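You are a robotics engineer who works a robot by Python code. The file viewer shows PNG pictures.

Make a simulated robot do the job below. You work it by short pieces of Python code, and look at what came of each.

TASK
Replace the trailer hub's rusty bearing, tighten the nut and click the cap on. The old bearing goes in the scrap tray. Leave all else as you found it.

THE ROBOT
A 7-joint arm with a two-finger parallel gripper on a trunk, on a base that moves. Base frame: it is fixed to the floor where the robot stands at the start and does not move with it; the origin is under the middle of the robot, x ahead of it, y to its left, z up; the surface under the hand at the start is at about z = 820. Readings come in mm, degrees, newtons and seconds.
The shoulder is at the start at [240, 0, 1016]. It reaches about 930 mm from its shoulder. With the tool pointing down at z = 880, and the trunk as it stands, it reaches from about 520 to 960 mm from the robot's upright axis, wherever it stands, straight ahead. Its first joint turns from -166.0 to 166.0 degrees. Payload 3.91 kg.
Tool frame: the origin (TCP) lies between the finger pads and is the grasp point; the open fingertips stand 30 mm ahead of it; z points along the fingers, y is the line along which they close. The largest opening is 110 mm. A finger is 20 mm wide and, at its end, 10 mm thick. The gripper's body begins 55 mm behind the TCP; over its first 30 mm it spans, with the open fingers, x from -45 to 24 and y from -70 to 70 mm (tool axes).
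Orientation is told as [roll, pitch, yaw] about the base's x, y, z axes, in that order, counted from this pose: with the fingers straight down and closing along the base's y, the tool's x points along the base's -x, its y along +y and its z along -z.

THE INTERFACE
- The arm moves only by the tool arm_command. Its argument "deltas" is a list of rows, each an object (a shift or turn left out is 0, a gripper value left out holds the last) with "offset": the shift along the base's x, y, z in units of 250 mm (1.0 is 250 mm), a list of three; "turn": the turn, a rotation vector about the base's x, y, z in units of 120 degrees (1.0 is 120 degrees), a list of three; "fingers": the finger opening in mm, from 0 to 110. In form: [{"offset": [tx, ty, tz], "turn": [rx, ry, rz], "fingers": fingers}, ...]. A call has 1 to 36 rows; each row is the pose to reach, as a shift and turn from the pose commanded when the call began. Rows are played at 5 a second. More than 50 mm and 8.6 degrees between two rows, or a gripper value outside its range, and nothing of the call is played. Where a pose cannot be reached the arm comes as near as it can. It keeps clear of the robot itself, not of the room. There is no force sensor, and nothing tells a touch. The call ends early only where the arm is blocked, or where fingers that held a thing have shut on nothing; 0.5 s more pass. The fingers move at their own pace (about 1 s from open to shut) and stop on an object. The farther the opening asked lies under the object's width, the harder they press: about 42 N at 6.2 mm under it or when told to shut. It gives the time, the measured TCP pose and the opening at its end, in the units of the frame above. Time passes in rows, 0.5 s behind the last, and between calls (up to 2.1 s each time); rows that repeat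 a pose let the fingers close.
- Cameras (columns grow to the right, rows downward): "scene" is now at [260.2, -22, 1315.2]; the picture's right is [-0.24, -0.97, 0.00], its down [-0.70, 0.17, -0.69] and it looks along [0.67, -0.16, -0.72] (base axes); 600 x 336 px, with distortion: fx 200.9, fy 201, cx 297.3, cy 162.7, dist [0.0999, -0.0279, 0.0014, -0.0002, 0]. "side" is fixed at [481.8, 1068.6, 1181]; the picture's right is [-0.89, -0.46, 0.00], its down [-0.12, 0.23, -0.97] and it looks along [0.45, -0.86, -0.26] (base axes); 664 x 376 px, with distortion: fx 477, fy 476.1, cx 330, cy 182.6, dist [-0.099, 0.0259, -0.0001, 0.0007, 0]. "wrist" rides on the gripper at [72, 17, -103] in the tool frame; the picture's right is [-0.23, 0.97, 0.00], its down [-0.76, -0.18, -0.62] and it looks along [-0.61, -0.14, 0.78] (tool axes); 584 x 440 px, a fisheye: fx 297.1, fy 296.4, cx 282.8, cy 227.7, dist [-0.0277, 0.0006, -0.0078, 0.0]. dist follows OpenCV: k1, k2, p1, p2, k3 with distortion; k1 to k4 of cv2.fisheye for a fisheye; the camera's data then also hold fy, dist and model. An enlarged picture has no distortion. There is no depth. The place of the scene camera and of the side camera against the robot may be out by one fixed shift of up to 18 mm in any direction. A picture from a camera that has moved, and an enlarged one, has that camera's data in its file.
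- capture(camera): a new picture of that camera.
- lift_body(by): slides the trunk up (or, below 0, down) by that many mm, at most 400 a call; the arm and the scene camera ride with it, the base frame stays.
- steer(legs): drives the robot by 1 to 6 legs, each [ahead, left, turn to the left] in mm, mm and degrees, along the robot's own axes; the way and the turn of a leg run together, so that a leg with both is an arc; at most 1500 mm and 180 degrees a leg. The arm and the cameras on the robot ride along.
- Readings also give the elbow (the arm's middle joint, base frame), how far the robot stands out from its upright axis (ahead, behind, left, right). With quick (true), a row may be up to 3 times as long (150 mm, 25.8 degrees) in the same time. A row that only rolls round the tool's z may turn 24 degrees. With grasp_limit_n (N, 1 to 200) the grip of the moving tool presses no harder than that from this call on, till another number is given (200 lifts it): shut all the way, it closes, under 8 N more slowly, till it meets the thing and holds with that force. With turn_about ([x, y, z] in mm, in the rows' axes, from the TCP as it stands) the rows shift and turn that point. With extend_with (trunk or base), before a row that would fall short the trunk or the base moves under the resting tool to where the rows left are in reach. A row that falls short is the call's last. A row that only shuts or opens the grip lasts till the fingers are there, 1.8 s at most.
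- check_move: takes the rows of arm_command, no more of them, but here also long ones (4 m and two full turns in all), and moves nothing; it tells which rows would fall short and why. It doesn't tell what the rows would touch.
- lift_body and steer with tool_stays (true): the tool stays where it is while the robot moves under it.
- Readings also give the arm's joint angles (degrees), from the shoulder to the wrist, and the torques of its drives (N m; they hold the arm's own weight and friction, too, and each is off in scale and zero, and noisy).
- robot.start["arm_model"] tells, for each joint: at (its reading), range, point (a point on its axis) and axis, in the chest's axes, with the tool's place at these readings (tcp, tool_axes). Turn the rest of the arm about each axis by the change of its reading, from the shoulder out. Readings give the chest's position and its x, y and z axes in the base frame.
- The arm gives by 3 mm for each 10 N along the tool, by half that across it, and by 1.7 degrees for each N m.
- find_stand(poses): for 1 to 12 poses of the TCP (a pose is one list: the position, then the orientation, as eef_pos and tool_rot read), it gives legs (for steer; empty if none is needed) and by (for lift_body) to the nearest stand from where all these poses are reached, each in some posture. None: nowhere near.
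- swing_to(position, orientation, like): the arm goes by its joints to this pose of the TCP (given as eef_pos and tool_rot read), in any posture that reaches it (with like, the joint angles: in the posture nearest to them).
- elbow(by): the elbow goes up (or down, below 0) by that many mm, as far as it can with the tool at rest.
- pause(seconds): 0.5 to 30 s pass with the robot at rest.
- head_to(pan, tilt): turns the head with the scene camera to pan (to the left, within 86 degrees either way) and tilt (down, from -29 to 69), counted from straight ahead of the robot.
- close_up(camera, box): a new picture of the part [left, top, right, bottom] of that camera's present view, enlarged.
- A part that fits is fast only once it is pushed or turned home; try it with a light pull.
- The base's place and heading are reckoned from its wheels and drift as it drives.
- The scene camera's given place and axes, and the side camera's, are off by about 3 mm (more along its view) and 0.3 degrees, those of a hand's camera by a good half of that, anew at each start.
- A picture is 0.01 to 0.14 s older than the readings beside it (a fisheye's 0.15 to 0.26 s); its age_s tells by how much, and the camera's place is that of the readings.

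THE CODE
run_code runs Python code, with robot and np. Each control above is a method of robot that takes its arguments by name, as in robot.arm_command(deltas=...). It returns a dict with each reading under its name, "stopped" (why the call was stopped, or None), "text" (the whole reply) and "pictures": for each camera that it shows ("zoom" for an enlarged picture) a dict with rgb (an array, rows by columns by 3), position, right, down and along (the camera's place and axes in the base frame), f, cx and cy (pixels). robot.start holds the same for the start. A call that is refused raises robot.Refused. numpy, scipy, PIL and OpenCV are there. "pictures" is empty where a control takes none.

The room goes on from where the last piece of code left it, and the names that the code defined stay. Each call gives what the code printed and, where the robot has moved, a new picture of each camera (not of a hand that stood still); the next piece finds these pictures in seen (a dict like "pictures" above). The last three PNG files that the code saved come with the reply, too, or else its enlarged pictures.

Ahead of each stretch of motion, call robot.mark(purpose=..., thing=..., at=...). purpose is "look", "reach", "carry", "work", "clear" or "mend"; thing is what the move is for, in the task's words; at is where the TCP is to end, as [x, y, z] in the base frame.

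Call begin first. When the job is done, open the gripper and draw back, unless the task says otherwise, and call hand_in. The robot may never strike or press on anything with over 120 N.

Request:
begin()

```text
The code runs in /workdir/runs/start0.
clock: 0.0
eef_pos: [519.1, -198.3, 1112.5]
tool_rot: [0.0, 0.0, 0.1]
width: 110.0
joint angles: [-28.0, 111.2, 53.4, 113.0, 53.8, 111.7, 80.8]
joint torques: [0.52, 10.77, -4.97, -3.51, -0.01, -0.07, -0.07]
elbow: [542.8, 129.3, 1166.0]
trunk travel left (down, up): [-531.0, 152.0]
robot x, y, heading: [-1.1, 2.1, 0.2]
stands out: [613.0, 340.0, 340.0, 340.0]
chest position: [140.1, -0.4, 1014.3]
chest axes: [[1.0, 0.0, 0.0], [0.0, 1.0, 0.0], [0.0, 0.0, 1.0]]
head pan, tilt: [-13.7, 46.1]
at 0 s; pictures: scene, wrist, side
```

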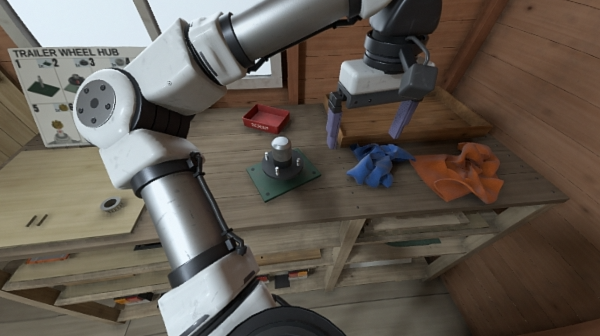

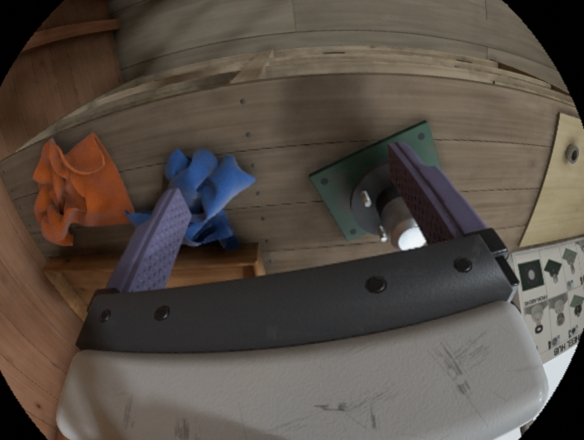

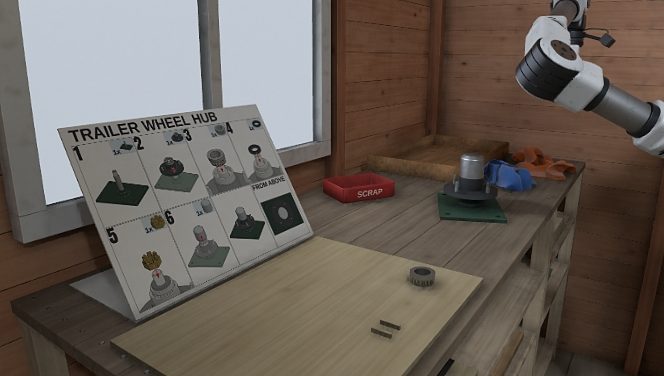

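```python
from PIL import Image
import cv2
print(robot.start.keys())
print(robot.start['arm_model'])
def zoom(cam,box,name):
    r=robot.close_up(camera=cam,box=box)
    p=r['pictures']['zoom']
    Image.fromarray(p['rgb']).save(name)
    return p
z1=zoom('side',[50,100,200,213],'a.png')
z2=zoom('side',[170,95,320,213],'b.png')
z3=zoom('side',[90,190,320,325],'c.png')
print({k:v for k,v in z1.items() if k!='rgb'},z1['rgb'].shape)
for c,p in robot.start['pictures'].items(): print(c,{k:v for k,v in p.items() if k!='rgb'})
```

```text
dict_keys(['stopped', 'text', 'clock', 'eef_pos', 'tool_rot', 'width', 'joint angles', 'joint torques', 'elbow', 'trunk travel left (down, up)', 'robot x, y, heading', 'stands out', 'chest position', 'chest axes', 'head pan, tilt', 'pictures', 'arm_model'])
{'at': [-28.04, 111.15, 53.45, 112.98, 53.76, 111.73, 80.84], 'range': [[-164.0, 164.0], [-66.0, 124.0], [-147.0, 147.0], [2.0, 147.0], [-164.0, 164.0], [-115.0, 115.0], [-172.0, 172.0]], 'point': [[100.0, 0.0, 100.0], [100.0, 0.0, 0.0], [188.9, 47.3, 39.0], [403.0, 129.2, 149.5], [415.2, 26.7, 211.6], [378.9, -197.8, 302.3], [378.9, -197.8, 232.3]], 'axis': [[0.0, 0.0, -1.0], [0.4701, -0.8826, 0.0], [0.8232, 0.4384, 0.3609], [0.5358, -0.3894, -0.7492], [-0.1484, -0.9169, 0.3705], [0.9872, -0.1598, -0.0001], [-0.0001, -0.0003, -1.0]], 'slides': [False, False, False, False, False, False, False], 'tcp': [378.9, -197.8, 97.3], 'tool_axes': [[-1.0, 0.0005, 0.0001], [0.0005, 1.0, -0.0003], [-0.0001, -0.0003, -1.0]]}
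{'position': array([ 481.8, 1068.6, 1181. ]), 'right': array([-0.8855, -0.4646,  0.    ]), 'down': array([-0.1191,  0.2271, -0.9666]), 'along': array([ 0.449 , -0.8559, -0.2564]), 'f': 1530.4, 'cx': 1008.7, 'cy': 275.5, 'age_s': 0.061} (377, 664, 3)
scene {'position': array([ 260.2,  -22. , 1315.2]), 'right': array([-0.2372, -0.9715,  0.    ]), 'down': array([-0.7003,  0.171 , -0.6931]), 'along': array([ 0.6733, -0.1644, -0.7209]), 'f': 200.9, 'cx': 297.3, 'cy': 162.7, 'fy': 201.0, 'dist': array([ 0.0999, -0.0279,  0.0014, -0.0002,  0.    ]), 'model': 'radial', 'age_s': 0.042}
wrist {'position': array([ 446.4, -179.5, 1216.9]), 'right': array([2.263e-01, 9.740e-01, 2.000e-04]), 'down': array([ 0.7624, -0.1773,  0.6224]), 'along': array([ 0.6062, -0.1407, -0.7828]), 'f': 297.1, 'cx': 282.8, 'cy': 227.7, 'fy': 296.4, 'dist': array([-0.0277,  0.0006, -0.0078,  0.    ]), 'model': 'fisheye', 'age_s': 0.196}
side {'position': array([ 481.8, 1068.6, 1181. ]), 'right': array([-0.8855, -0.4646,  0.    ]), 'down': array([-0.1191,  0.2271, -0.9666]), 'along': array([ 0.449 , -0.8559, -0.2564]), 'f': 477.0, 'cx': 330.0, 'cy': 182.6, 'fy': 476.1, 'dist': array([-0.099 ,  0.0259, -0.0001,  0.0007,  0.    ]), 'model': 'radial', 'age_s': 0.061}
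at 0 s; pictures: a.png, b.png, c.png
```

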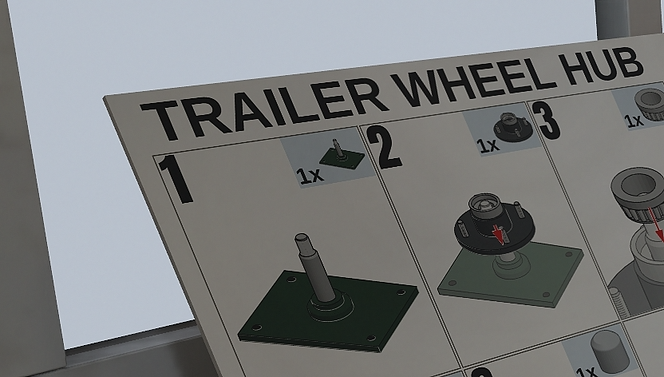

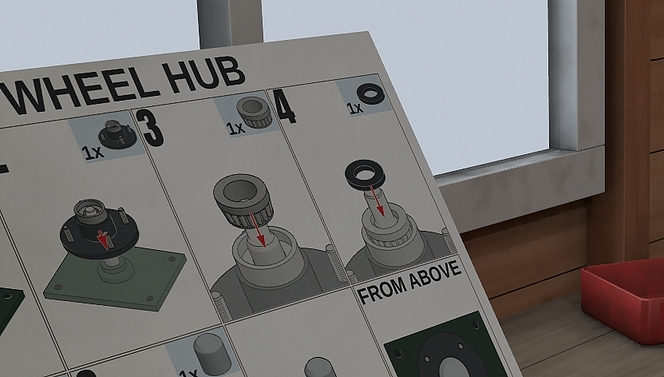

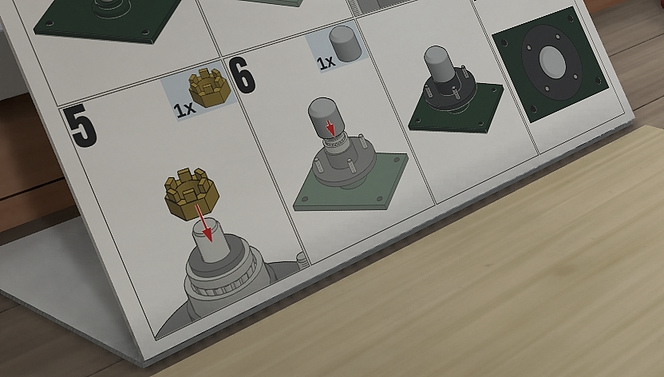

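```python
z1=zoom('side',[420,145,530,225],'a.png')
z2=zoom('side',[350,255,460,345],'b.png')
z3=zoom('scene',[235,125,335,205],'c.png')
for z in (z1,z2,z3): print({k:v for k,v in z.items() if k!='rgb'},z['rgb'].shape)
```

```text
{'position': array([ 481.8, 1068.6, 1181. ]), 'right': array([-0.8855, -0.4646,  0.    ]), 'down': array([-0.1191,  0.2271, -0.9666]), 'along': array([ 0.449 , -0.8559, -0.2564]), 'f': 2202.9, 'cx': -346.5, 'cy': 176.8, 'age_s': 0.061} (377, 664, 3)
{'position': array([ 481.8, 1068.6, 1181. ]), 'right': array([-0.8855, -0.4646,  0.    ]), 'down': array([-0.1191,  0.2271, -0.9666]), 'along': array([ 0.449 , -0.8559, -0.2564]), 'f': 1932.9, 'cx': 23.2, 'cy': -294.9, 'age_s': 0.061} (377, 664, 3)
{'position': array([ 260.2,  -22. , 1315.2]), 'right': array([-0.2372, -0.9715,  0.    ]), 'down': array([-0.7003,  0.171 , -0.6931]), 'along': array([ 0.6733, -0.1644, -0.7209]), 'f': 837.7, 'cx': 350.2, 'cy': 156.6, 'age_s': 0.042} (332, 600, 3)
at 0 s; pictures: a.png, b.png, c.png
```

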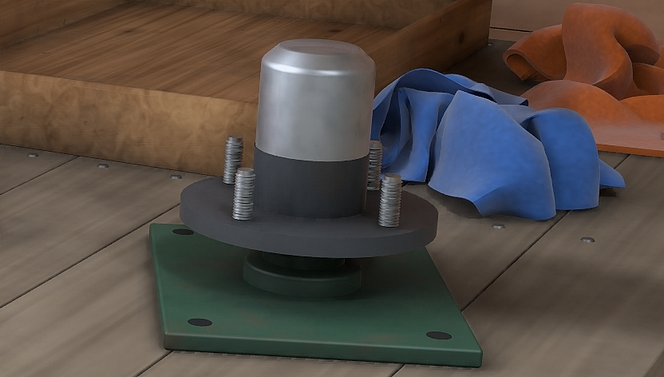

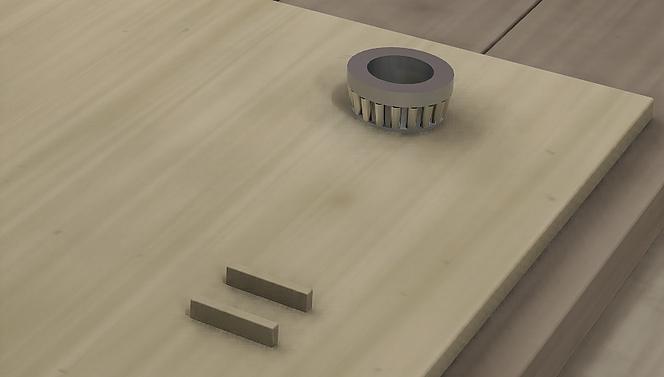

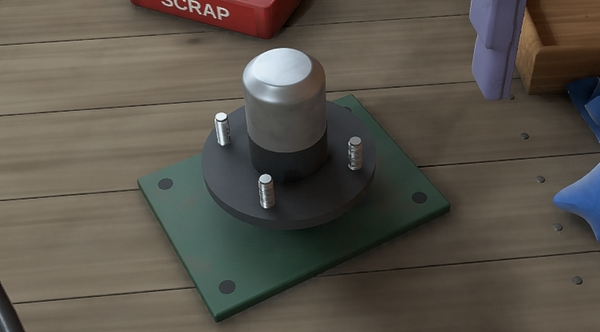

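```python
Z={'side_hub':z1,'side_brg':z2,'scene_hub':z3}
def ray(p,u,v):
    if 'dist' in p and p.get('model')=='fisheye':
        K=np.array([[p['f'],0,p['cx']],[0,p['fy'],p['cy']],[0,0,1]])
        x,y=cv2.fisheye.undistortPoints(np.array([[[u,v]]],float),K,np.array(p['dist'],float)[:4])[0,0]
    elif 'dist' in p:
        K=np.array([[p['f'],0,p['cx']],[0,p['fy'],p['cy']],[0,0,1]])
        x,y=cv2.undistortPoints(np.array([[[u,v]]],float),K,np.array(p['dist'],float))[0,0]
    else:
        x=(u-p['cx'])/p['f'];y=(v-p['cy'])/p.get('fy',p['f'])
    d=x*np.array(p['right'])+y*np.array(p['down'])+np.array(p['along'])
    return np.array(p['position'],float),d/np.linalg.norm(d)
def onz(p,u,v,z):
    o,d=ray(p,u,v); return o+d*(z-o[2])/d[2]
def tri(*rs):
    A=np.zeros((3,3));b=np.zeros(3)
    for o,d in rs:
        M=np.eye(3)-np.outer(d,d);A+=M;b+=M@o
    x=np.linalg.solve(A,b)
    return x,[float(np.linalg.norm(np.cross(x-o,d))) for o,d in rs]
def proj(p,X):
    X=np.atleast_2d(np.array(X,float))-np.array(p['position'])
    c=np.stack([X@np.array(p['right']),X@np.array(p['down']),X@np.array(p['along'])],1)
    if 'dist' in p:
        K=np.array([[p['f'],0,p['cx']],[0,p['fy'],p['cy']],[0,0,1]])
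        if p.get('model')=='fisheye':
            return cv2.fisheye.projectPoints(c[:,None,:],np.zeros(3),np.zeros(3),K,np.array(p['dist'],float)[:4])[0][:,0]
        return cv2.projectPoints(c,np.zeros(3),np.zeros(3),K,np.array(p['dist'],float))[0][:,0]
    return np.stack([p['cx']+p['f']*c[:,0]/c[:,2],p['cy']+p.get('fy',p['f'])*c[:,1]/c[:,2]],1)
np.set_printoptions(precision=1,suppress=True)
print('cap top',tri(ray(z1,320,46),ray(z3,283,67)))
Z['w_hub']=zoom('wrist',[300,110,460,260],'a.png')
Z['scene_brg']=zoom('scene',[10,175,150,250],'b.png')
Z['scene_tray']=zoom('scene',[230,95,310,140],'c.png')
print({k:v for k,v in Z['w_hub'].items() if k!='rgb'})
```

```text
cap top (array([694.4, -81.1, 952.5]), [2.5321498892590046, 2.532149889258703])
{'position': array([ 446.4, -179.5, 1216.9]), 'right': array([0.2, 1. , 0. ]), 'down': array([ 0.8, -0.2,  0.6]), 'along': array([ 0.6, -0.1, -0.8]), 'f': 854.0, 'cx': -49.9, 'cy': 448.8, 'age_s': 0.196}
at 0 s; pictures: a.png, b.png, c.png
```

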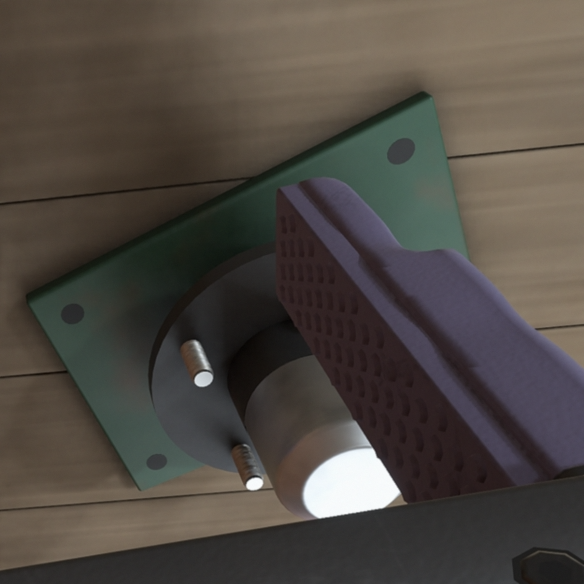

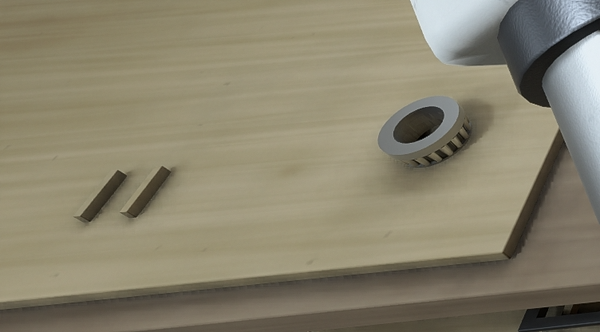

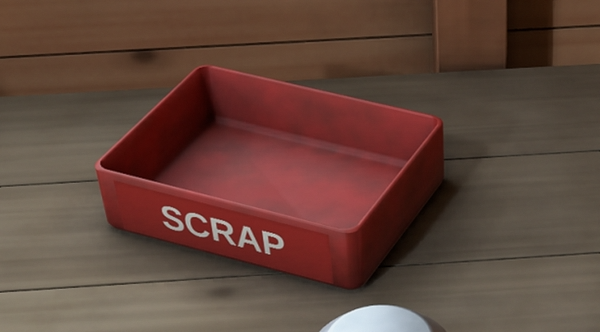

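```python
sh,ch,wh=Z['side_hub'],Z['scene_hub'],Z['w_hub']
print('boltA s-c',tri(ray(sh,439,335),ray(ch,227,287)))
print('boltB s-c',tri(ray(sh,200,322),ray(ch,166,184)))
print('boltA w-c',tri(ray(wh,401,151),ray(ch,227,287)))
print('boltA w-s',tri(ray(wh,401,151),ray(sh,439,335)))
print('boltC w-c',tri(ray(wh,73,313),ray(ch,419,198)))
print('boltD w-s',tri(ray(wh,156,461),ray(sh,183,232)))
for zz in (825,830,835):
  print(zz,'w',onz(wh,401,151,zz),onz(wh,73,313,zz),onz(wh,156,461,zz))
  print(zz,'c',onz(ch,227,287,zz),onz(ch,419,198,zz),onz(ch,166,184,zz))
  print(zz,'s',onz(sh,439,335,zz),onz(sh,183,232,zz),onz(sh,200,322,zz))
print('stud1',tri(ray(sh,391,176),ray(ch,265,179)))
print('stud2',tri(ray(sh,245,170),ray(ch,221,117)))
print('stud3',tri(ray(sh,375,143),ray(ch,355,141)),tri(ray(wh,204,379),ray(ch,355,141)),tri(ray(wh,204,379),ray(sh,375,143)))
print('stud4',tri(ray(sh,234,139),ray(wh,254,483)))
sb,cb=Z['side_brg'],Z['scene_brg']
print('brg top',tri(ray(sb,400.5,69),ray(cb,419,125)))
print('board corner',tri(ray(sb,653,97),ray(cb,505,254)))
print('rib1',tri(ray(sb,228,267),ray(cb,166,167)),tri(ray(sb,310,291),ray(cb,126,211)))
print('rib2',tri(ray(sb,192,300),ray(cb,122,171)),tri(ray(sb,276,326),ray(cb,80,216)))
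ct=Z['scene_tray']
Z['side_tray']=zoom('side',[310,160,410,215],'a.png')
```

```text
boltA s-c (array([615.2, -19.2, 827.3]), [1.8776678176776316, 1.877667817677613])
boltB s-c (array([724.6,  14. , 826.5]), [1.9949472887908064, 1.99494728879071])
boltA w-c (array([617.3, -16.1, 831.4]), [6.627585574874228, 6.627585574874414])
boltA w-s (array([619.3, -12.5, 832.1]), [3.7112794624312135, 3.7112794624311047])
boltC w-c (array([ 666.6, -171.1,  829.3]), [7.235239081597694, 7.235239081597445])
boltD w-s (array([ 775.9, -134.2,  832.3]), [3.3022367448188255, 3.3022367448189507])
825 w [626.7  -8.8 825. ] [ 676.4 -167.2  825. ] [ 786.5 -133.1  825. ]
825 c [614.6 -19.  825. ] [ 662.2 -175.   825. ] [723.4  14.1 825. ]
825 s [618.1 -29.8 825. ] [ 777.6 -151.7  825. ] [728.1   5.2 825. ]
830 w [624.4 -11.  830. ] [ 673.5 -167.4  830. ] [ 782.2 -133.7  830. ]
830 c [611. -19. 830.] [ 658.1 -173.5  830. ] [718.6  13.8 830. ]
830 s [616.1 -14.4 830. ] [ 773.5 -134.5  830. ] [724.6  20.1 830. ]
835 w [622.1 -13.2 835. ] [ 670.6 -167.5  835. ] [ 777.9 -134.3  835. ]
835 c [607.4 -19.  835. ] [ 654.  -171.9  835. ] [713.9  13.4 835. ]
835 s [614.2   1.1 835. ] [ 769.3 -117.4  835. ] [721.2  35.1 835. ]
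stud1 (array([649.8, -57. , 894.4]), [2.4672465850986027, 2.4672465850985548])
stud2 (array([718.4, -36. , 894. ]), [2.3437834757928098, 2.343783475793047])
stud3 (array([ 670.2, -125.4,  894.4]), [2.0488305404019997, 2.04883054040207]) (array([ 669. , -121.4,  902.2]), [7.135554760804342, 7.135554760804385]) (array([ 673.7, -117.8,  900.1]), [4.048677337451995, 4.048677337452315])
stud4 (array([742.6, -96.7, 898.9]), [3.4837581125944457, 3.4837581125946375])
brg top (array([675.6, 375.6, 844.3]), [0.9298673176153417, 0.9298673176150414])
board corner (array([587.4, 315.2, 825.6]), [1.486542593570986, 1.4865425935709424])
rib1 (array([690.2, 521.9, 830.5]), [0.5710210079714644, 0.5710210079716216]) (array([660.2, 526. , 832.7]), [0.062003599798439404, 0.062003599798513796])
rib2 (array([693.3, 545.8, 830.4]), [0.498579342416729, 0.49857934241668095]) (array([663. , 549.9, 832.4]), [0.09374814149663824, 0.09374814149685426])
at 0 s; pictures: a.png
```

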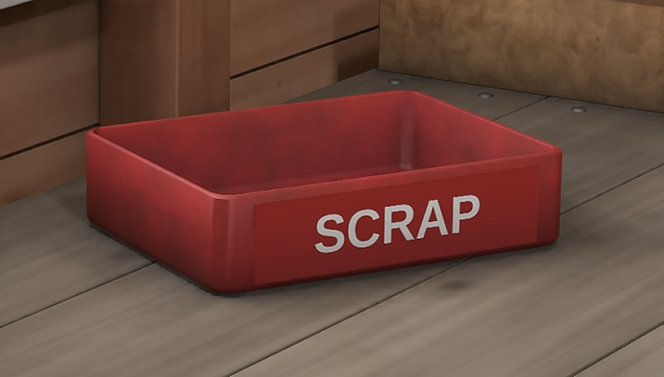

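```python
from scipy.spatial.transform import Rotation as Rot
st=Z['side_tray']
for a,b in (((90,130),(205,66)),((225,197),(97,166)),((559,151),(355,232)),((410,91),(441,119))):
    print('tray',tri(ray(st,*a),ray(ct,*b)))
CMD={'p':np.array([519.1,-198.3,1112.5]),'yaw':0.0,'w':110.0}
LOG=[]
def show(r):
    print('t',r.get('clock'),'pos',r.get('eef_pos'),'rot',r.get('tool_rot'),'w',r.get('width'),'stopped',r.get('stopped'))
    print('  q',r.get('joint angles'),'tau',r.get('joint torques'),'| cmd',np.round(CMD['p'],1),round(CMD['yaw'],1),CMD['w'])
def mkrows(poses):
    rows=[]
    for p,y,w in poses:
        row={'offset':[float(v) for v in (np.array(p,float)-CMD['p'])/250],'turn':[0,0,float((y-CMD['yaw'])/120)]}
        if w is not None: row['fingers']=float(w)
        rows.append(row)
    return rows
def play(poses,quiet=False,**kw):
    r=robot.arm_command(deltas=mkrows(poses),**kw)
    CMD['p']=np.array(poses[-1][0],float);CMD['yaw']=float(poses[-1][1])
    for _,_,w in poses:
        if w is not None: CMD['w']=float(w)
    LOG.append(({k:v for k,v in r.items() if k!='pictures'},dict(CMD)))
    if not quiet: show(r)
    if r['stopped']: print('STOPPED',r['text'])
    return r
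def path(wps,yaw=None,w=None,step=40,ystep=7.5,blend=25,wspan=(0,1),yspan=(0,1),nmin=1):
    """smooth path through the waypoints with rounded corners and eased ends"""
    P=[CMD['p'].copy()]+[np.array(q,float) for q in wps]
    pts=[P[0]]
    for i in range(1,len(P)-1):
        a,b,c=P[i-1],P[i],P[i+1]
        la,lc=np.linalg.norm(b-a),np.linalg.norm(c-b)
        ra,rc=min(blend,la/2),min(blend,lc/2)
        s=b+(a-b)/la*ra;e=b+(c-b)/lc*rc
        for t in np.linspace(0,1,12): pts.append((1-t)**2*s+2*t*(1-t)*b+t*t*e)
    pts.append(P[-1]);pts=np.array(pts)
    S=np.r_[0,np.cumsum(np.linalg.norm(np.diff(pts,axis=0),axis=1))];L=S[-1]
    y0=CMD['yaw'];y1=y0 if yaw is None else yaw
    n=nmin
    while True:
        k=np.arange(1,n+1)
        v=np.minimum(np.minimum(k/2.5,(n+1-k)/3.5),1);u=np.cumsum(v)/v.sum()
        uy=np.clip((u-yspan[0])/(yspan[1]-yspan[0]),0,1)
        if np.diff(np.r_[0,u]).max()*L<=step and np.diff(np.r_[0,uy]).max()*abs(y1-y0)<=ystep: break
        n+=1
    out=[]
    for ui,uyi in zip(u,uy):
        p=np.array([np.interp(ui*L,S,pts[:,j]) for j in range(3)]) if L>1e-6 else P[-1]
        ww=None if (w is None or ui<wspan[0]) else w
        out.append((p,y0+(y1-y0)*uyi,ww))
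    return out
def go(wps,yaw=None,w=None,kw={},**k):
    return play(path(wps,yaw,w,**k),**kw)
def grip(w,n=1,**kw):
    return play([(CMD['p'],CMD['yaw'],w)]*n,**kw)
H=np.array([703.,-73.])
r=robot.check_move(deltas=mkrows([([703,-73,1010],0,None),([703,-73,940],0,None),([703,-73,940],-60,None),([703,-73,940],60,None),([703,-73,940],180,None),([703,-73,940],240,None)]))
print(r['text'])
robot.mark(purpose='reach',thing='cap',at=[703,-73,945])
r=go([[690,-80,1050],[703,-73,1005]],w=85,blend=40)
print(r['text'])
```

```text
tray (array([1082.7,  -41.6,  854.5]), [2.6887126332771754, 2.688712633277019])
tray (array([987.8,  26.4, 855.8]), [1.8383648390009024, 1.838364839000796])
tray (array([ 899.2, -100. ,  854.3]), [2.9730862775728224, 2.973086277572772])
tray (array([ 992.1, -165.6,  854.8]), [2.5125999809755406, 2.5125999809751844])
every row is in reach
t 2.2 pos [702.8, -72.6, 1004.7] rot [0.0, 0.1, 0.0] w 84.9 stopped None
  q [-45.3, 106.7, 74.1, 102.1, 69.9, 101.4, 118.9] tau [0.72, 13.14, -6.48, -2.27, 0.11, -0.12, -0.03] | cmd [ 703.  -73. 1005.] 0.0 85.0
clock: 2.2
eef_pos: [702.8, -72.6, 1004.7]
tool_rot: [0.0, 0.1, 0.0]
width: 84.9
joint angles: [-45.3, 106.7, 74.1, 102.1, 69.9, 101.4, 118.9]
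joint torques: [0.72, 13.14, -6.48, -2.27, 0.11, -0.12, -0.03]
elbow: [505.4, 218.4, 1126.5]
joints allow a turn about the tool's z of: [50.0, -290.0]
trunk travel left (down, up): [-531.0, 152.0]
robot x, y, heading: [-1.1, 2.1, 0.2]
stands out: [752.0, 340.0, 340.0, 340.0]
chest position: [140.1, -0.4, 1014.4]
chest axes: [[1.0, 0.0, 0.0], [0.0, 1.0, 0.0], [0.0, 0.0, 1.0]]
head pan, tilt: [-13.7, 46.1]
at 2 s; pictures: scene, wrist, side
```

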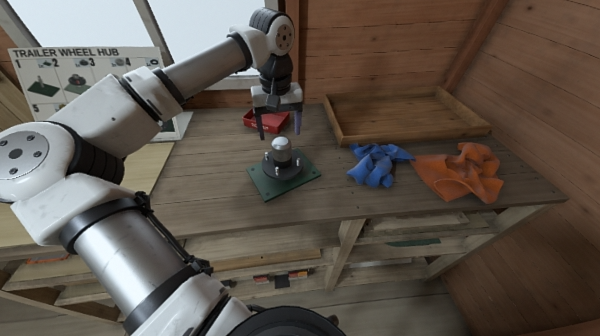

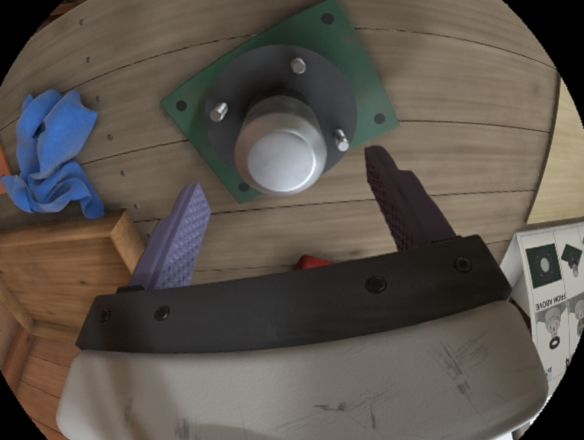

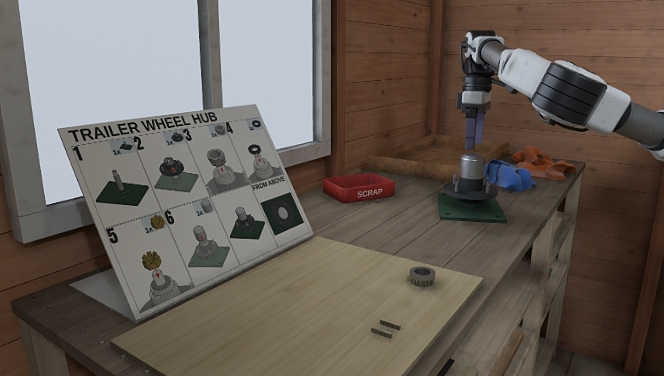

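```python
Z['w1']=zoom('wrist',[160,0,400,240],'a.png')
Z['s1']=zoom('side',[425,115,525,195],'b.png')
Z['c1']=zoom('scene',[235,105,325,165],'c.png')
for k in ('w1','s1','c1'): print({a:(np.round(b,4).tolist() if isinstance(b,np.ndarray) else b) for a,b in Z[k].items() if a!='rgb'})
```

```text
{'position': [631.1, -53.3, 1109.7], 'right': [0.2284, 0.9735, 0.0002], 'down': [0.7623, -0.179, 0.6219], 'along': [0.6054, -0.1419, -0.7831], 'f': 507.5, 'cx': 300.0, 'cy': 559.5, 'age_s': 0.199}
{'position': [481.8, 1068.6, 1181.0], 'right': [-0.8855, -0.4646, 0.0], 'down': [-0.1191, 0.2271, -0.9666], 'along': [0.449, -0.8559, -0.2564], 'f': 2202.9, 'cx': -346.5, 'cy': 318.3, 'age_s': 0.064}
{'position': [260.2, -22.0, 1315.3], 'right': [-0.2372, -0.9715, 0.0], 'down': [-0.7003, 0.171, -0.6931], 'along': [0.6733, -0.1644, -0.7209], 'f': 1120.6, 'cx': 395.0, 'cy': 319.0, 'age_s': 0.045}
at 2 s; pictures: a.png, b.png, c.png
```

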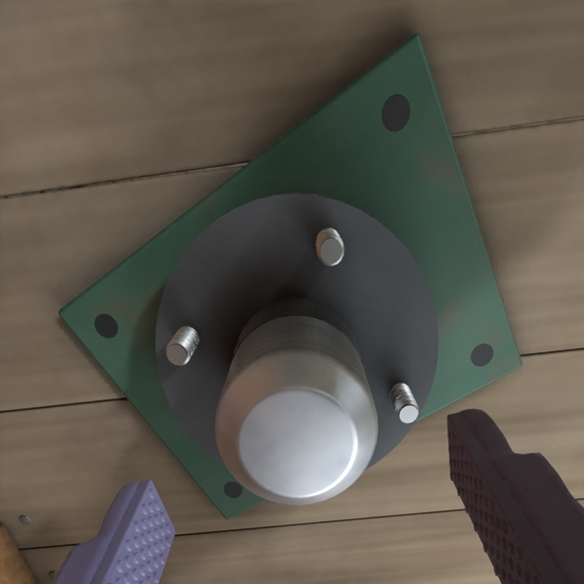

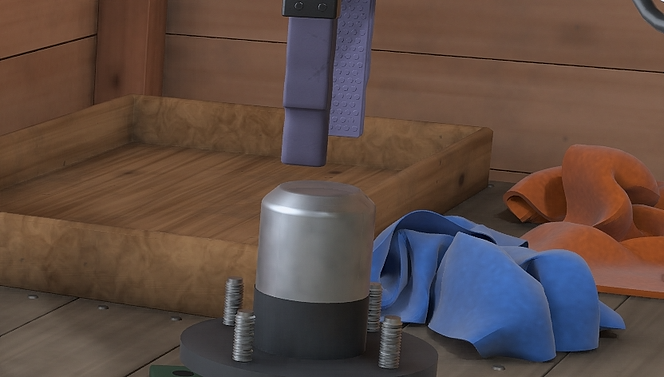

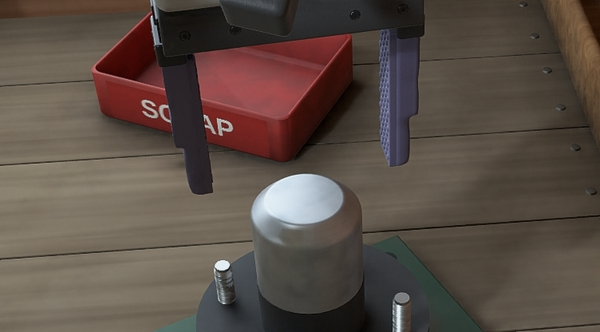

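```python
w1,s1,c1=Z['w1'],Z['s1'],Z['c1']
print('A',tri(ray(wh,401,151),ray(w1,396,112.5)))
print('C',tri(ray(wh,73,313),ray(w1,106,326)))
print('D',tri(ray(wh,156,461),ray(w1,233,489.5)))
print('s3',tri(ray(wh,204,379),ray(w1,176,354)))
for zz in (828,830,832):
    P=[onz(w1,*q,zz) for q in ((396,112.5),(482,355),(106,326),(233,489.5))]
    print(zz,P,np.mean(P,0),np.linalg.norm(P[0]-P[1]),np.linalg.norm(P[0]-P[2]))
for zz in (896,898,900):
    P=[onz(w1,*q,zz) for q in ((176,354),(408,413),(331,253))]
    print(zz,P,np.mean(P[:2],0),np.linalg.norm(P[0]-P[1]))
for zz in (954,956,958,960): print(zz,onz(w1,297.5,441,zz))
def overlay(p,polys,name,shift=np.zeros(3),scale=2,cols=None):
    im=cv2.resize(np.ascontiguousarray(p['rgb']),None,fx=scale,fy=scale,interpolation=cv2.INTER_CUBIC)
    for i,P in enumerate(polys):
        uv=(proj(p,np.array(P)-shift)+0.5)*scale-0.5
        cv2.polylines(im,[np.round(uv*16).astype(np.int32)],True,(cols[i] if cols else (0,255,0)),1,cv2.LINE_AA,4)
    Image.fromarray(im).save(name)
def circ(c,z,r,n=72):
    t=np.linspace(0,2*np.pi,n,endpoint=False);return np.stack([c[0]+r*np.cos(t),c[1]+r*np.sin(t),np.full(n,z)],1)
def tips(pos,yaw,w):
    R=Rot.from_euler('z',yaw,degrees=True).as_matrix();out=[]
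    for s in (1,-1):
        P=np.array([[-10,s*w/2,-30],[10,s*w/2,-30],[10,s*(w/2+10),-30],[-10,s*(w/2+10),-30]])
        out.append(P@R.T+np.array(pos))
    return out
T=tips([702.8,-72.6,1004.7],0,85)
M=T+[circ(H,957,21),circ(H,903,28.6)]
overlay(w1,M,'a.png');overlay(s1,M,'b.png',np.array([9,7,4.]));overlay(c1,M,'c.png',np.array([9,7,4.]))
```

```text
A (array([625.9, -10.3, 827.1]), [0.6147661824792728, 0.6147661824792039])
C (array([ 675.3, -167.3,  827.1]), [0.08330339077925193, 0.0833033907794648])
D (array([ 784. , -133.3,  827.6]), [0.2782986071509769, 0.278298607151152])
s3 (array([ 680.8, -116.7,  896.9]), [0.2259860431405673, 0.2259860431407086])
828 [array([626.3, -11. , 828. ]), array([734.7,  22.8, 828. ]), array([ 675.2, -167. ,  828. ]), array([ 783.5, -133. ,  828. ])] [704.9 -72.  828. ] 113.58167777602144 163.5259291871557
830 [array([626.3, -11.3, 830. ]), array([734. ,  22.3, 830. ]), array([ 674.9, -166.2,  830. ]), array([ 782.4, -132.4,  830. ])] [704.4 -71.9 830. ] 112.77527608787076 162.36493572469809
832 [array([626.3, -11.6, 832. ]), array([733.2,  21.8, 832. ]), array([ 674.6, -165.4,  832. ]), array([ 781.3, -131.8,  832. ])] [703.9 -71.8 832. ] 111.96887439972008 161.20394226224047
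896 [array([ 680.8, -116.7,  896. ]), array([727.4, -27.3, 896. ]), array([660.4, -48.6, 896. ])] [704.1 -72.  896. ] 100.82156256239361
898 [array([ 680.4, -116.2,  898. ]), array([726.5, -27.6, 898. ]), array([660.1, -48.6, 898. ])] [703.5 -71.9 898. ] 99.8779821921325
900 [array([ 679.9, -115.6,  900. ]), array([725.6, -27.8, 900. ]), array([659.9, -48.7, 900. ])] [702.8 -71.7 900. ] 98.93440182187152
954 [702.6 -70.9 954. ]
956 [701.7 -70.7 956. ]
958 [700.8 -70.4 958. ]
960 [699.8 -70.2 960. ]
at 2 s; pictures: a.png, b.png, c.png
```

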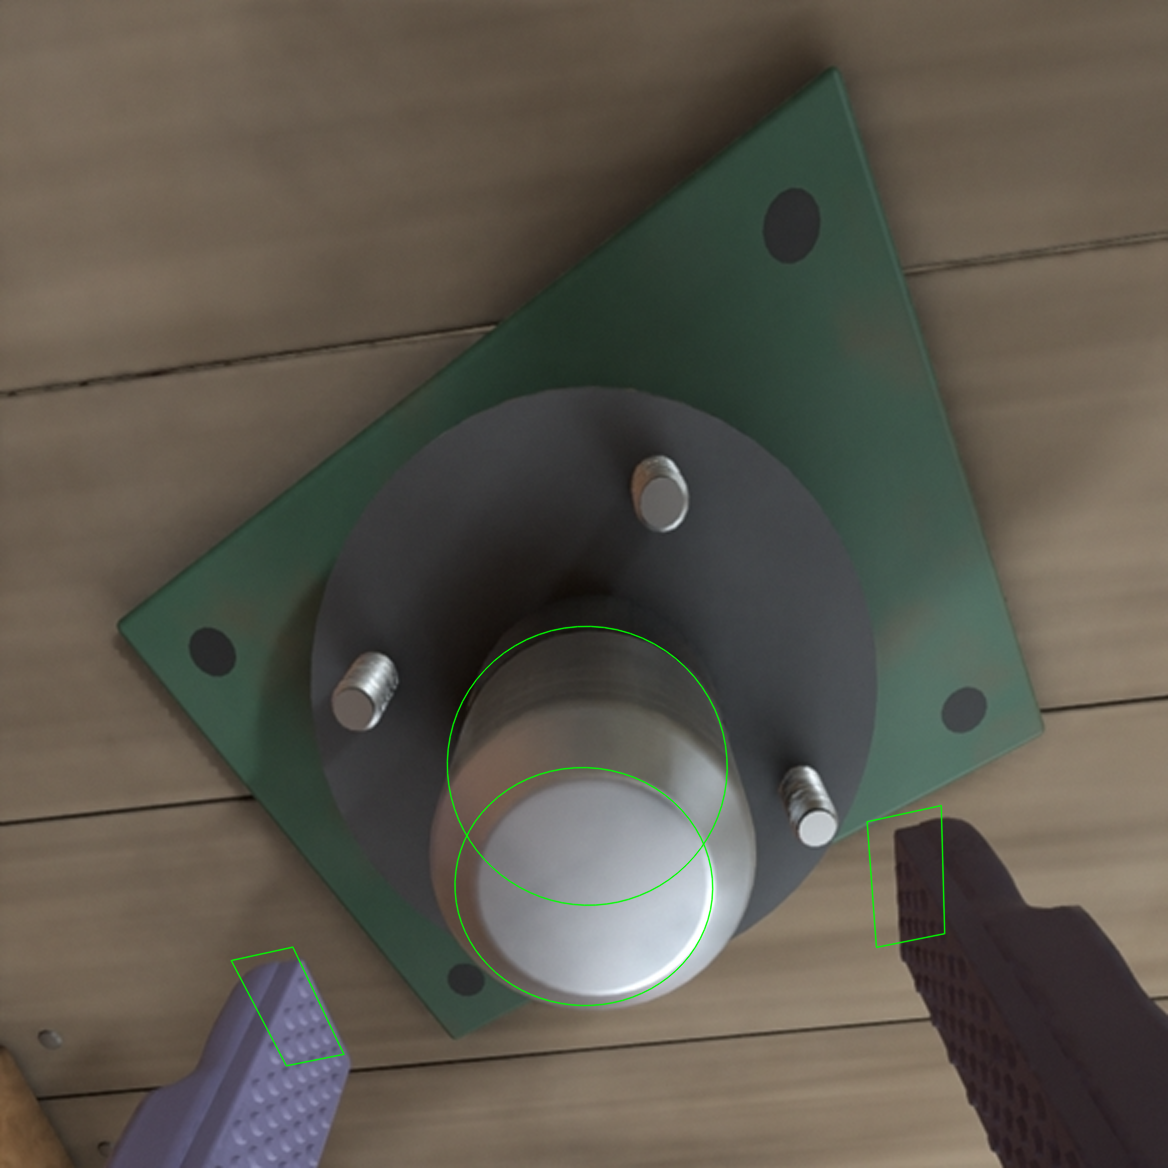

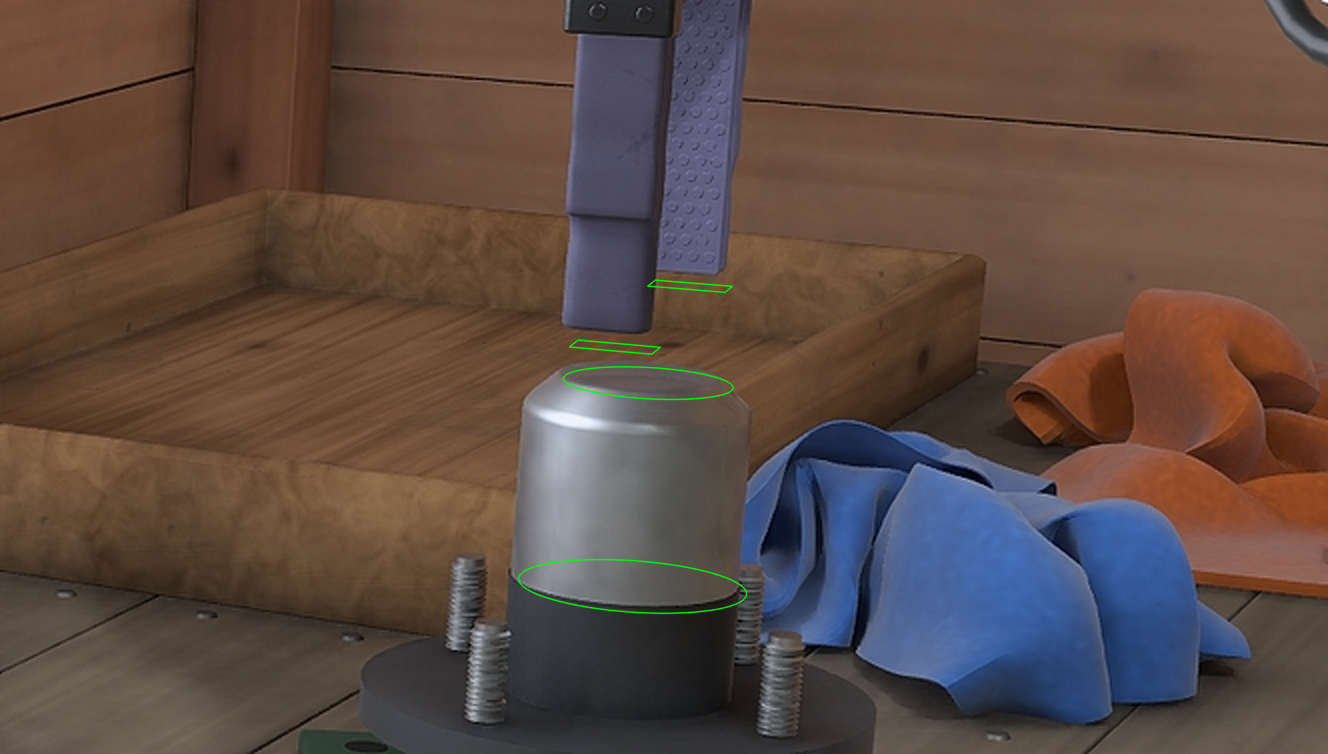

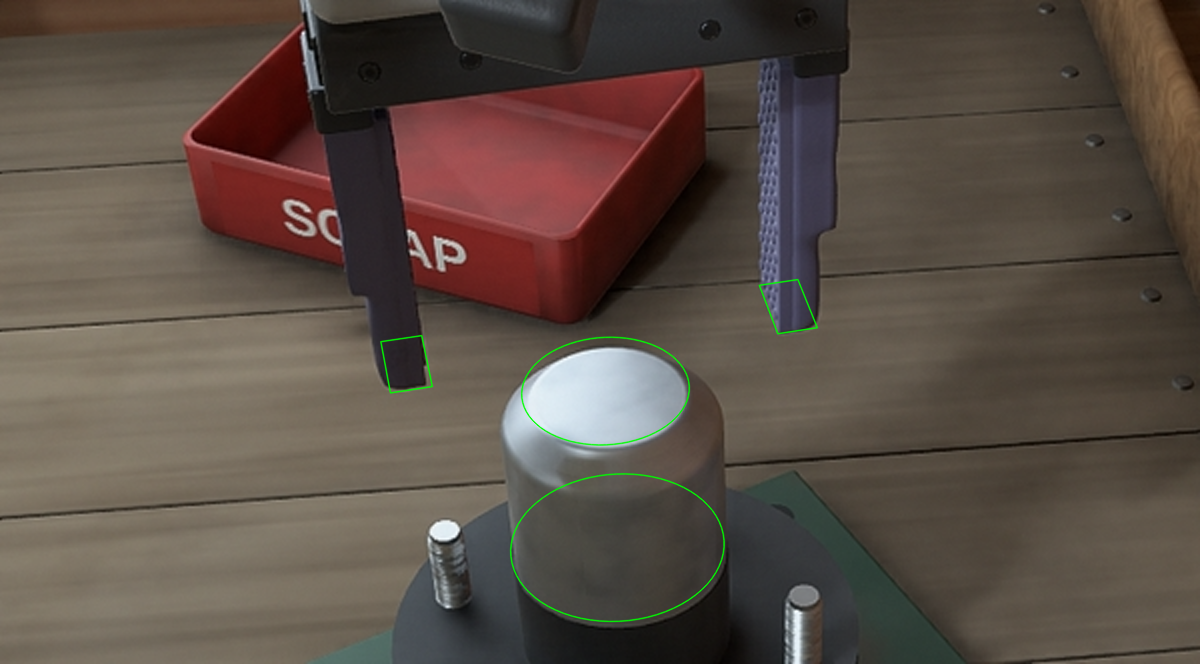

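```python
Z['w1_l']=zoom('wrist',[160,170,230,240],'a.png')
Z['w1_r']=zoom('wrist',[350,135,420,205],'a.png')
import os; os.remove('a.png')
H=np.array([703.,-73.6])
robot.mark(purpose='reach',thing='cap',at=[703,-73.6,940])
ps=path([[H[0],H[1],940]],w=72,step=25)
r=play(ps+[(ps[-1][0],0,0)])
Z['w2']=zoom('wrist',[170,60,410,300],'a.png')
Z['s2']=zoom('side',[425,130,525,210],'b.png')
Z['c2']=zoom('scene',[240,120,330,180],'c.png')
```

```text
t 4.7 pos [702.6, -75.1, 941.0] rot [0.0, 0.1, 0.0] w 54.7 stopped None
  q [-45.9, 102.0, 79.5, 106.7, 75.4, 96.5, 117.4] tau [-0.86, 13.84, -6.16, -2.69, 0.44, 0.55, -0.03] | cmd [703.  -73.6 940. ] 0.0 0.0
at 5 s; pictures: scene, wrist, side, a.png, b.png, c.png
```

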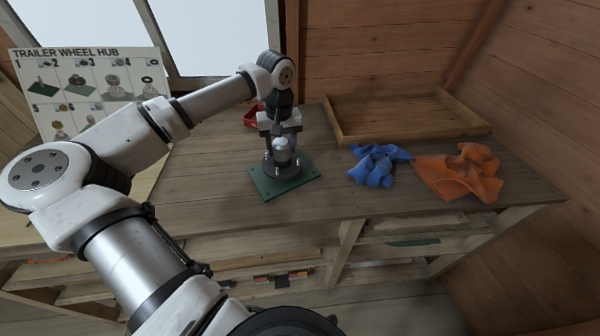

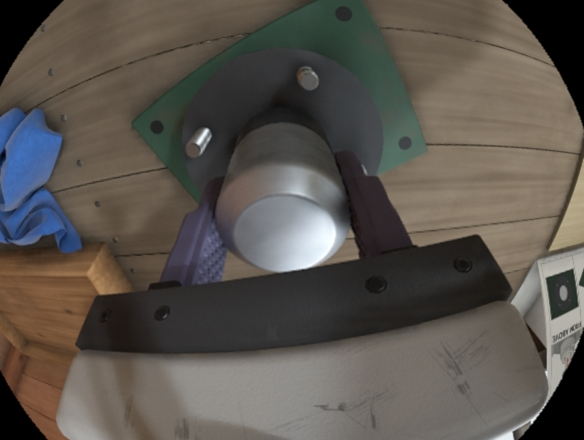

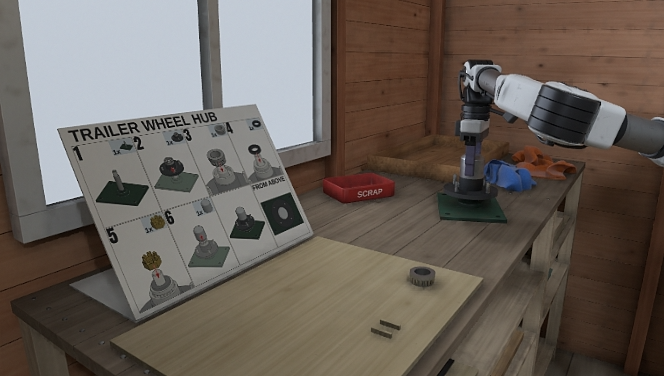

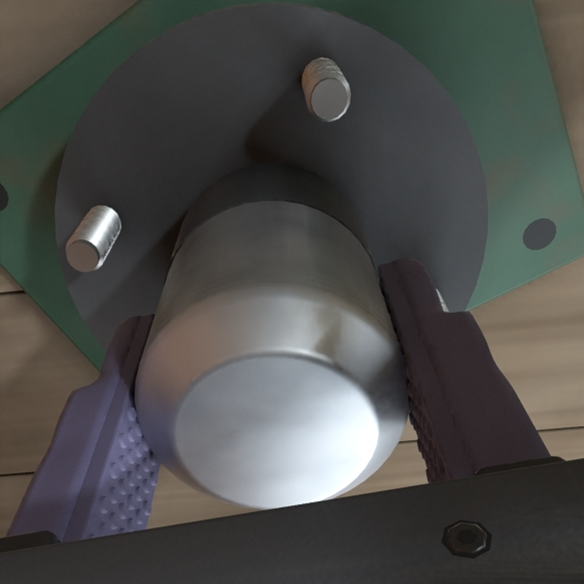

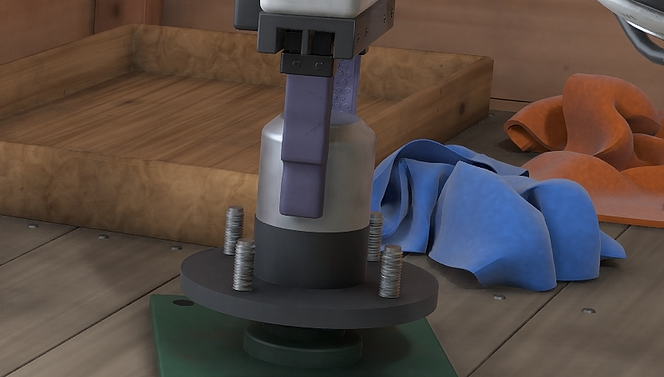

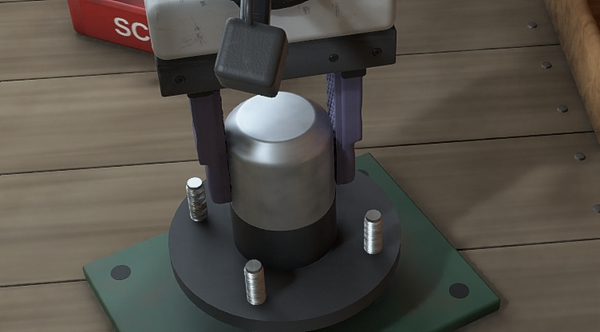

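```python
H=np.array([702.8,-75.2])
robot.mark(purpose='work',thing='cap',at=[H[0],H[1],1005])
r=play([([H[0],H[1],z],0,None) for z in (943,947,951,955,958)])
if r['eef_pos'][2]>955 and r['width']>50:
    Z['s3']=zoom('side',[425,130,525,210],'b.png')
```

```text
t 6.0 pos [702.1, -74.2, 958.3] rot [0.0, 0.1, 0.0] w 54.7 stopped None
  q [-45.6, 103.2, 77.9, 105.6, 73.8, 97.8, 117.6] tau [0.77, 13.79, -6.85, -2.35, -0.02, 0.03, -0.02] | cmd [702.8 -75.2 958. ] 0.0 0.0
at 6 s; pictures: scene, wrist, side, b.png
```

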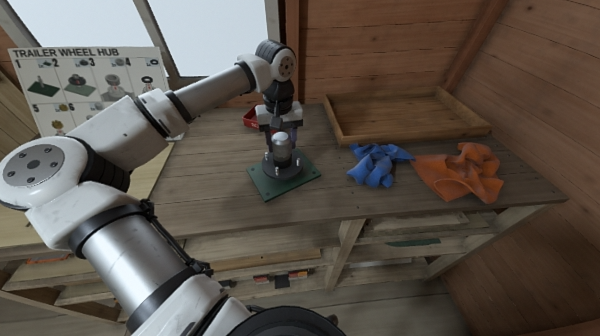

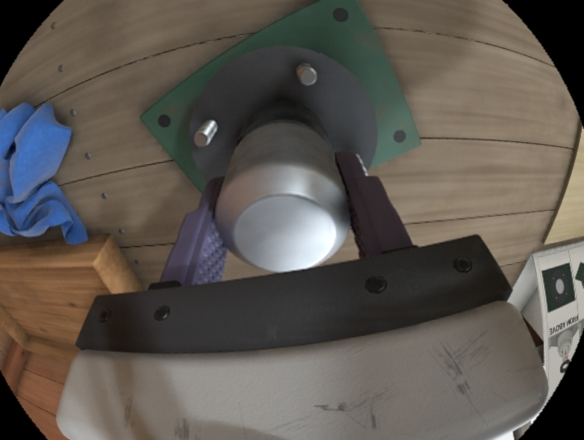

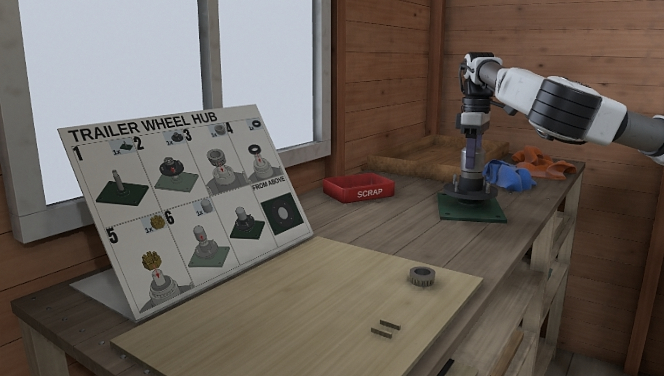

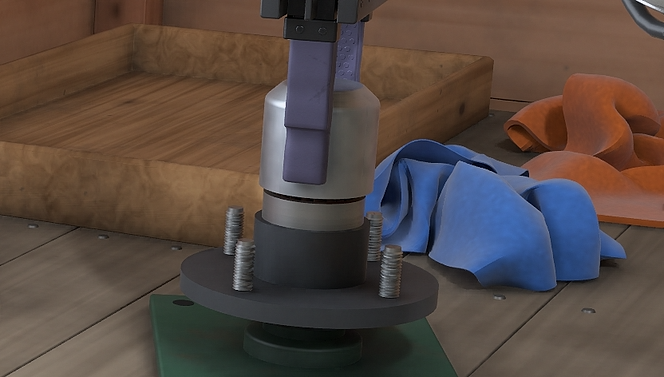

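```python
CAP=np.array([770.,130.])
robot.mark(purpose='carry',thing='cap',at=[770,130,858])
ps=path([[702.8,-75.4,1022],[770,130,1005],[770,130,864]],blend=24,step=35)
ps+=[([770,130,860.5],0,None),([770,130,858],0,None)]
print(len(ps),[np.round(p[0],0).tolist() for p in ps[:6]])
r=play(ps)
Z['s4']=zoom('side',[440,145,500,195],'a.png')
Z['c4']=zoom('scene',[255,135,311,180],'b.png')
uv=proj(robot.start['pictures']['side'],[[761,123,840]])[0];print(uv)
Z['s4b']=zoom('side',[uv[0]-50,uv[1]-35,uv[0]+50,uv[1]+25],'c.png')
```

```text
16 [[703.0, -75.0, 972.0], [703.0, -75.0, 999.0], [709.0, -56.0, 1020.0], [720.0, -24.0, 1018.0], [730.0, 8.0, 1015.0], [741.0, 40.0, 1012.0]]
t 9.5 pos [770.8, 130.1, 859.3] rot [0.0, 0.1, 0.0] w 54.7 stopped None
  q [-60.3, 95.0, 87.9, 92.8, 84.8, 91.9, 147.5] tau [0.66, 16.27, -7.07, -0.84, 0.08, -0.04, -0.05] | cmd [770. 130. 858.] 0.0 0.0
[419.3 220.5]
at 10 s; pictures: scene, wrist, side, a.png, b.png, c.png
```

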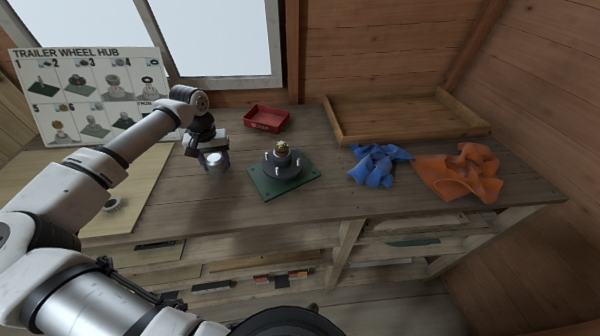

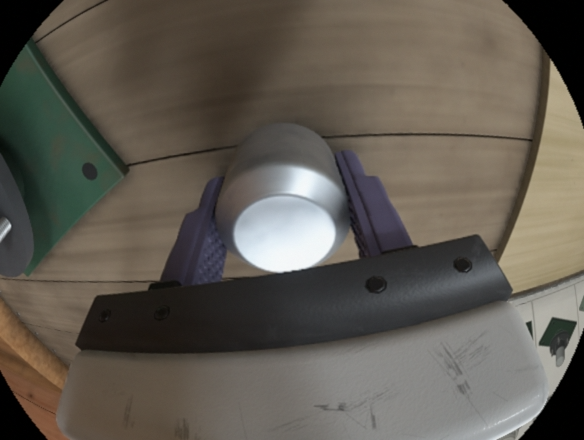

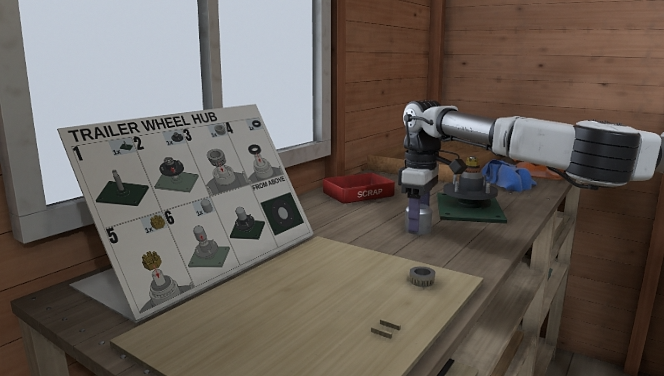

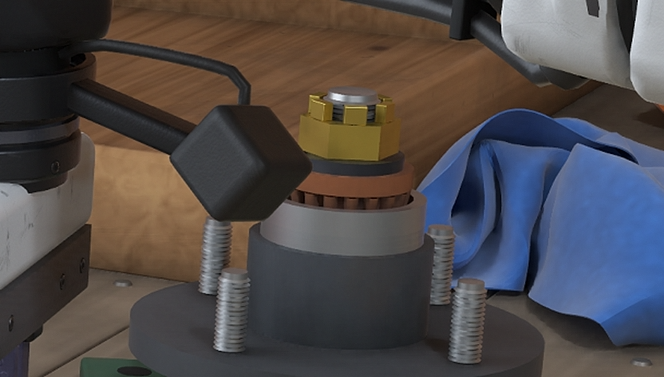

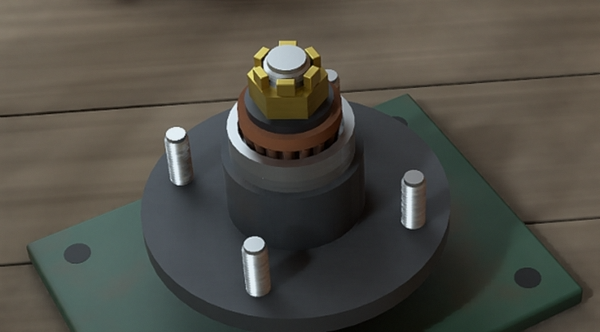

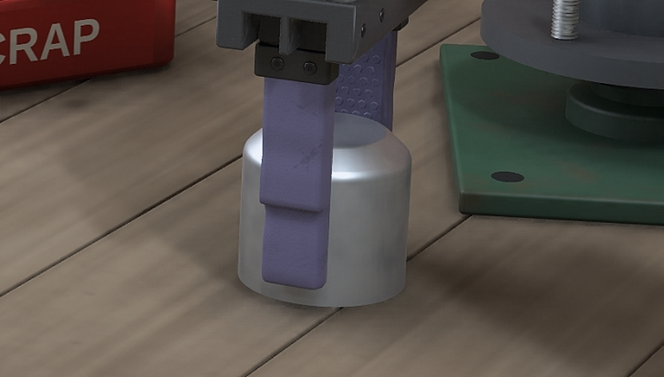

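```python
CAPPOSE=np.array(r['eef_pos'])
from scipy.optimize import least_squares
s2,c2,s4,c4,s4b,w2=Z['s2'],Z['c2'],Z['s4'],Z['c4'],Z['s4b'],Z['w2']
obsS=[(s1,[702.8,-72.6+42.5+9,974.7],(303,165)),(s2,[702.6,-75.1+27.35+9,911],(300.5,216.3)),(s4b,[770.8,130.1+27.35+9,829.3],(293.5,285.5)),(Z['s3'],[702.1,-74.2+27.35+9,928.3],(303.5,182.5))]
f=lambda s:np.r_[np.concatenate([proj(p,np.array(X)-s)[0]-uv for p,X,uv in obsS]),(s-[8,5,0])*0.1]
o=least_squares(f,[8,5,0]);SS=o.x;print(SS,o.fun)
def crop(p,box,k):
    q=dict(p);l,t,r_,b=box
    q['rgb']=cv2.resize(np.ascontiguousarray(p['rgb'][t:b,l:r_]),None,fx=k,fy=k,interpolation=cv2.INTER_CUBIC)
    q['f']=p['f']*k;q['cx']=(p['cx']-l+0.5)*k-0.5;q['cy']=(p['cy']-t+0.5)*k-0.5
    return q
def gam(im,g=0.7): return (255*(im/255.)**g).astype(np.uint8)
a=crop(s4,(235,70,445,280),5);b=crop(c4,(205,25,375,215),5)
Image.fromarray(gam(a['rgb'])).save('a.png');Image.fromarray(gam(b['rgb'])).save('b.png')
```

```text
[8.3 6.  1. ] [ 0.8  3.6  2.  -0.7 -3.3 -2.2  2.2  0.3  0.   0.1  0.1]
at 10 s; pictures: a.png, b.png
```

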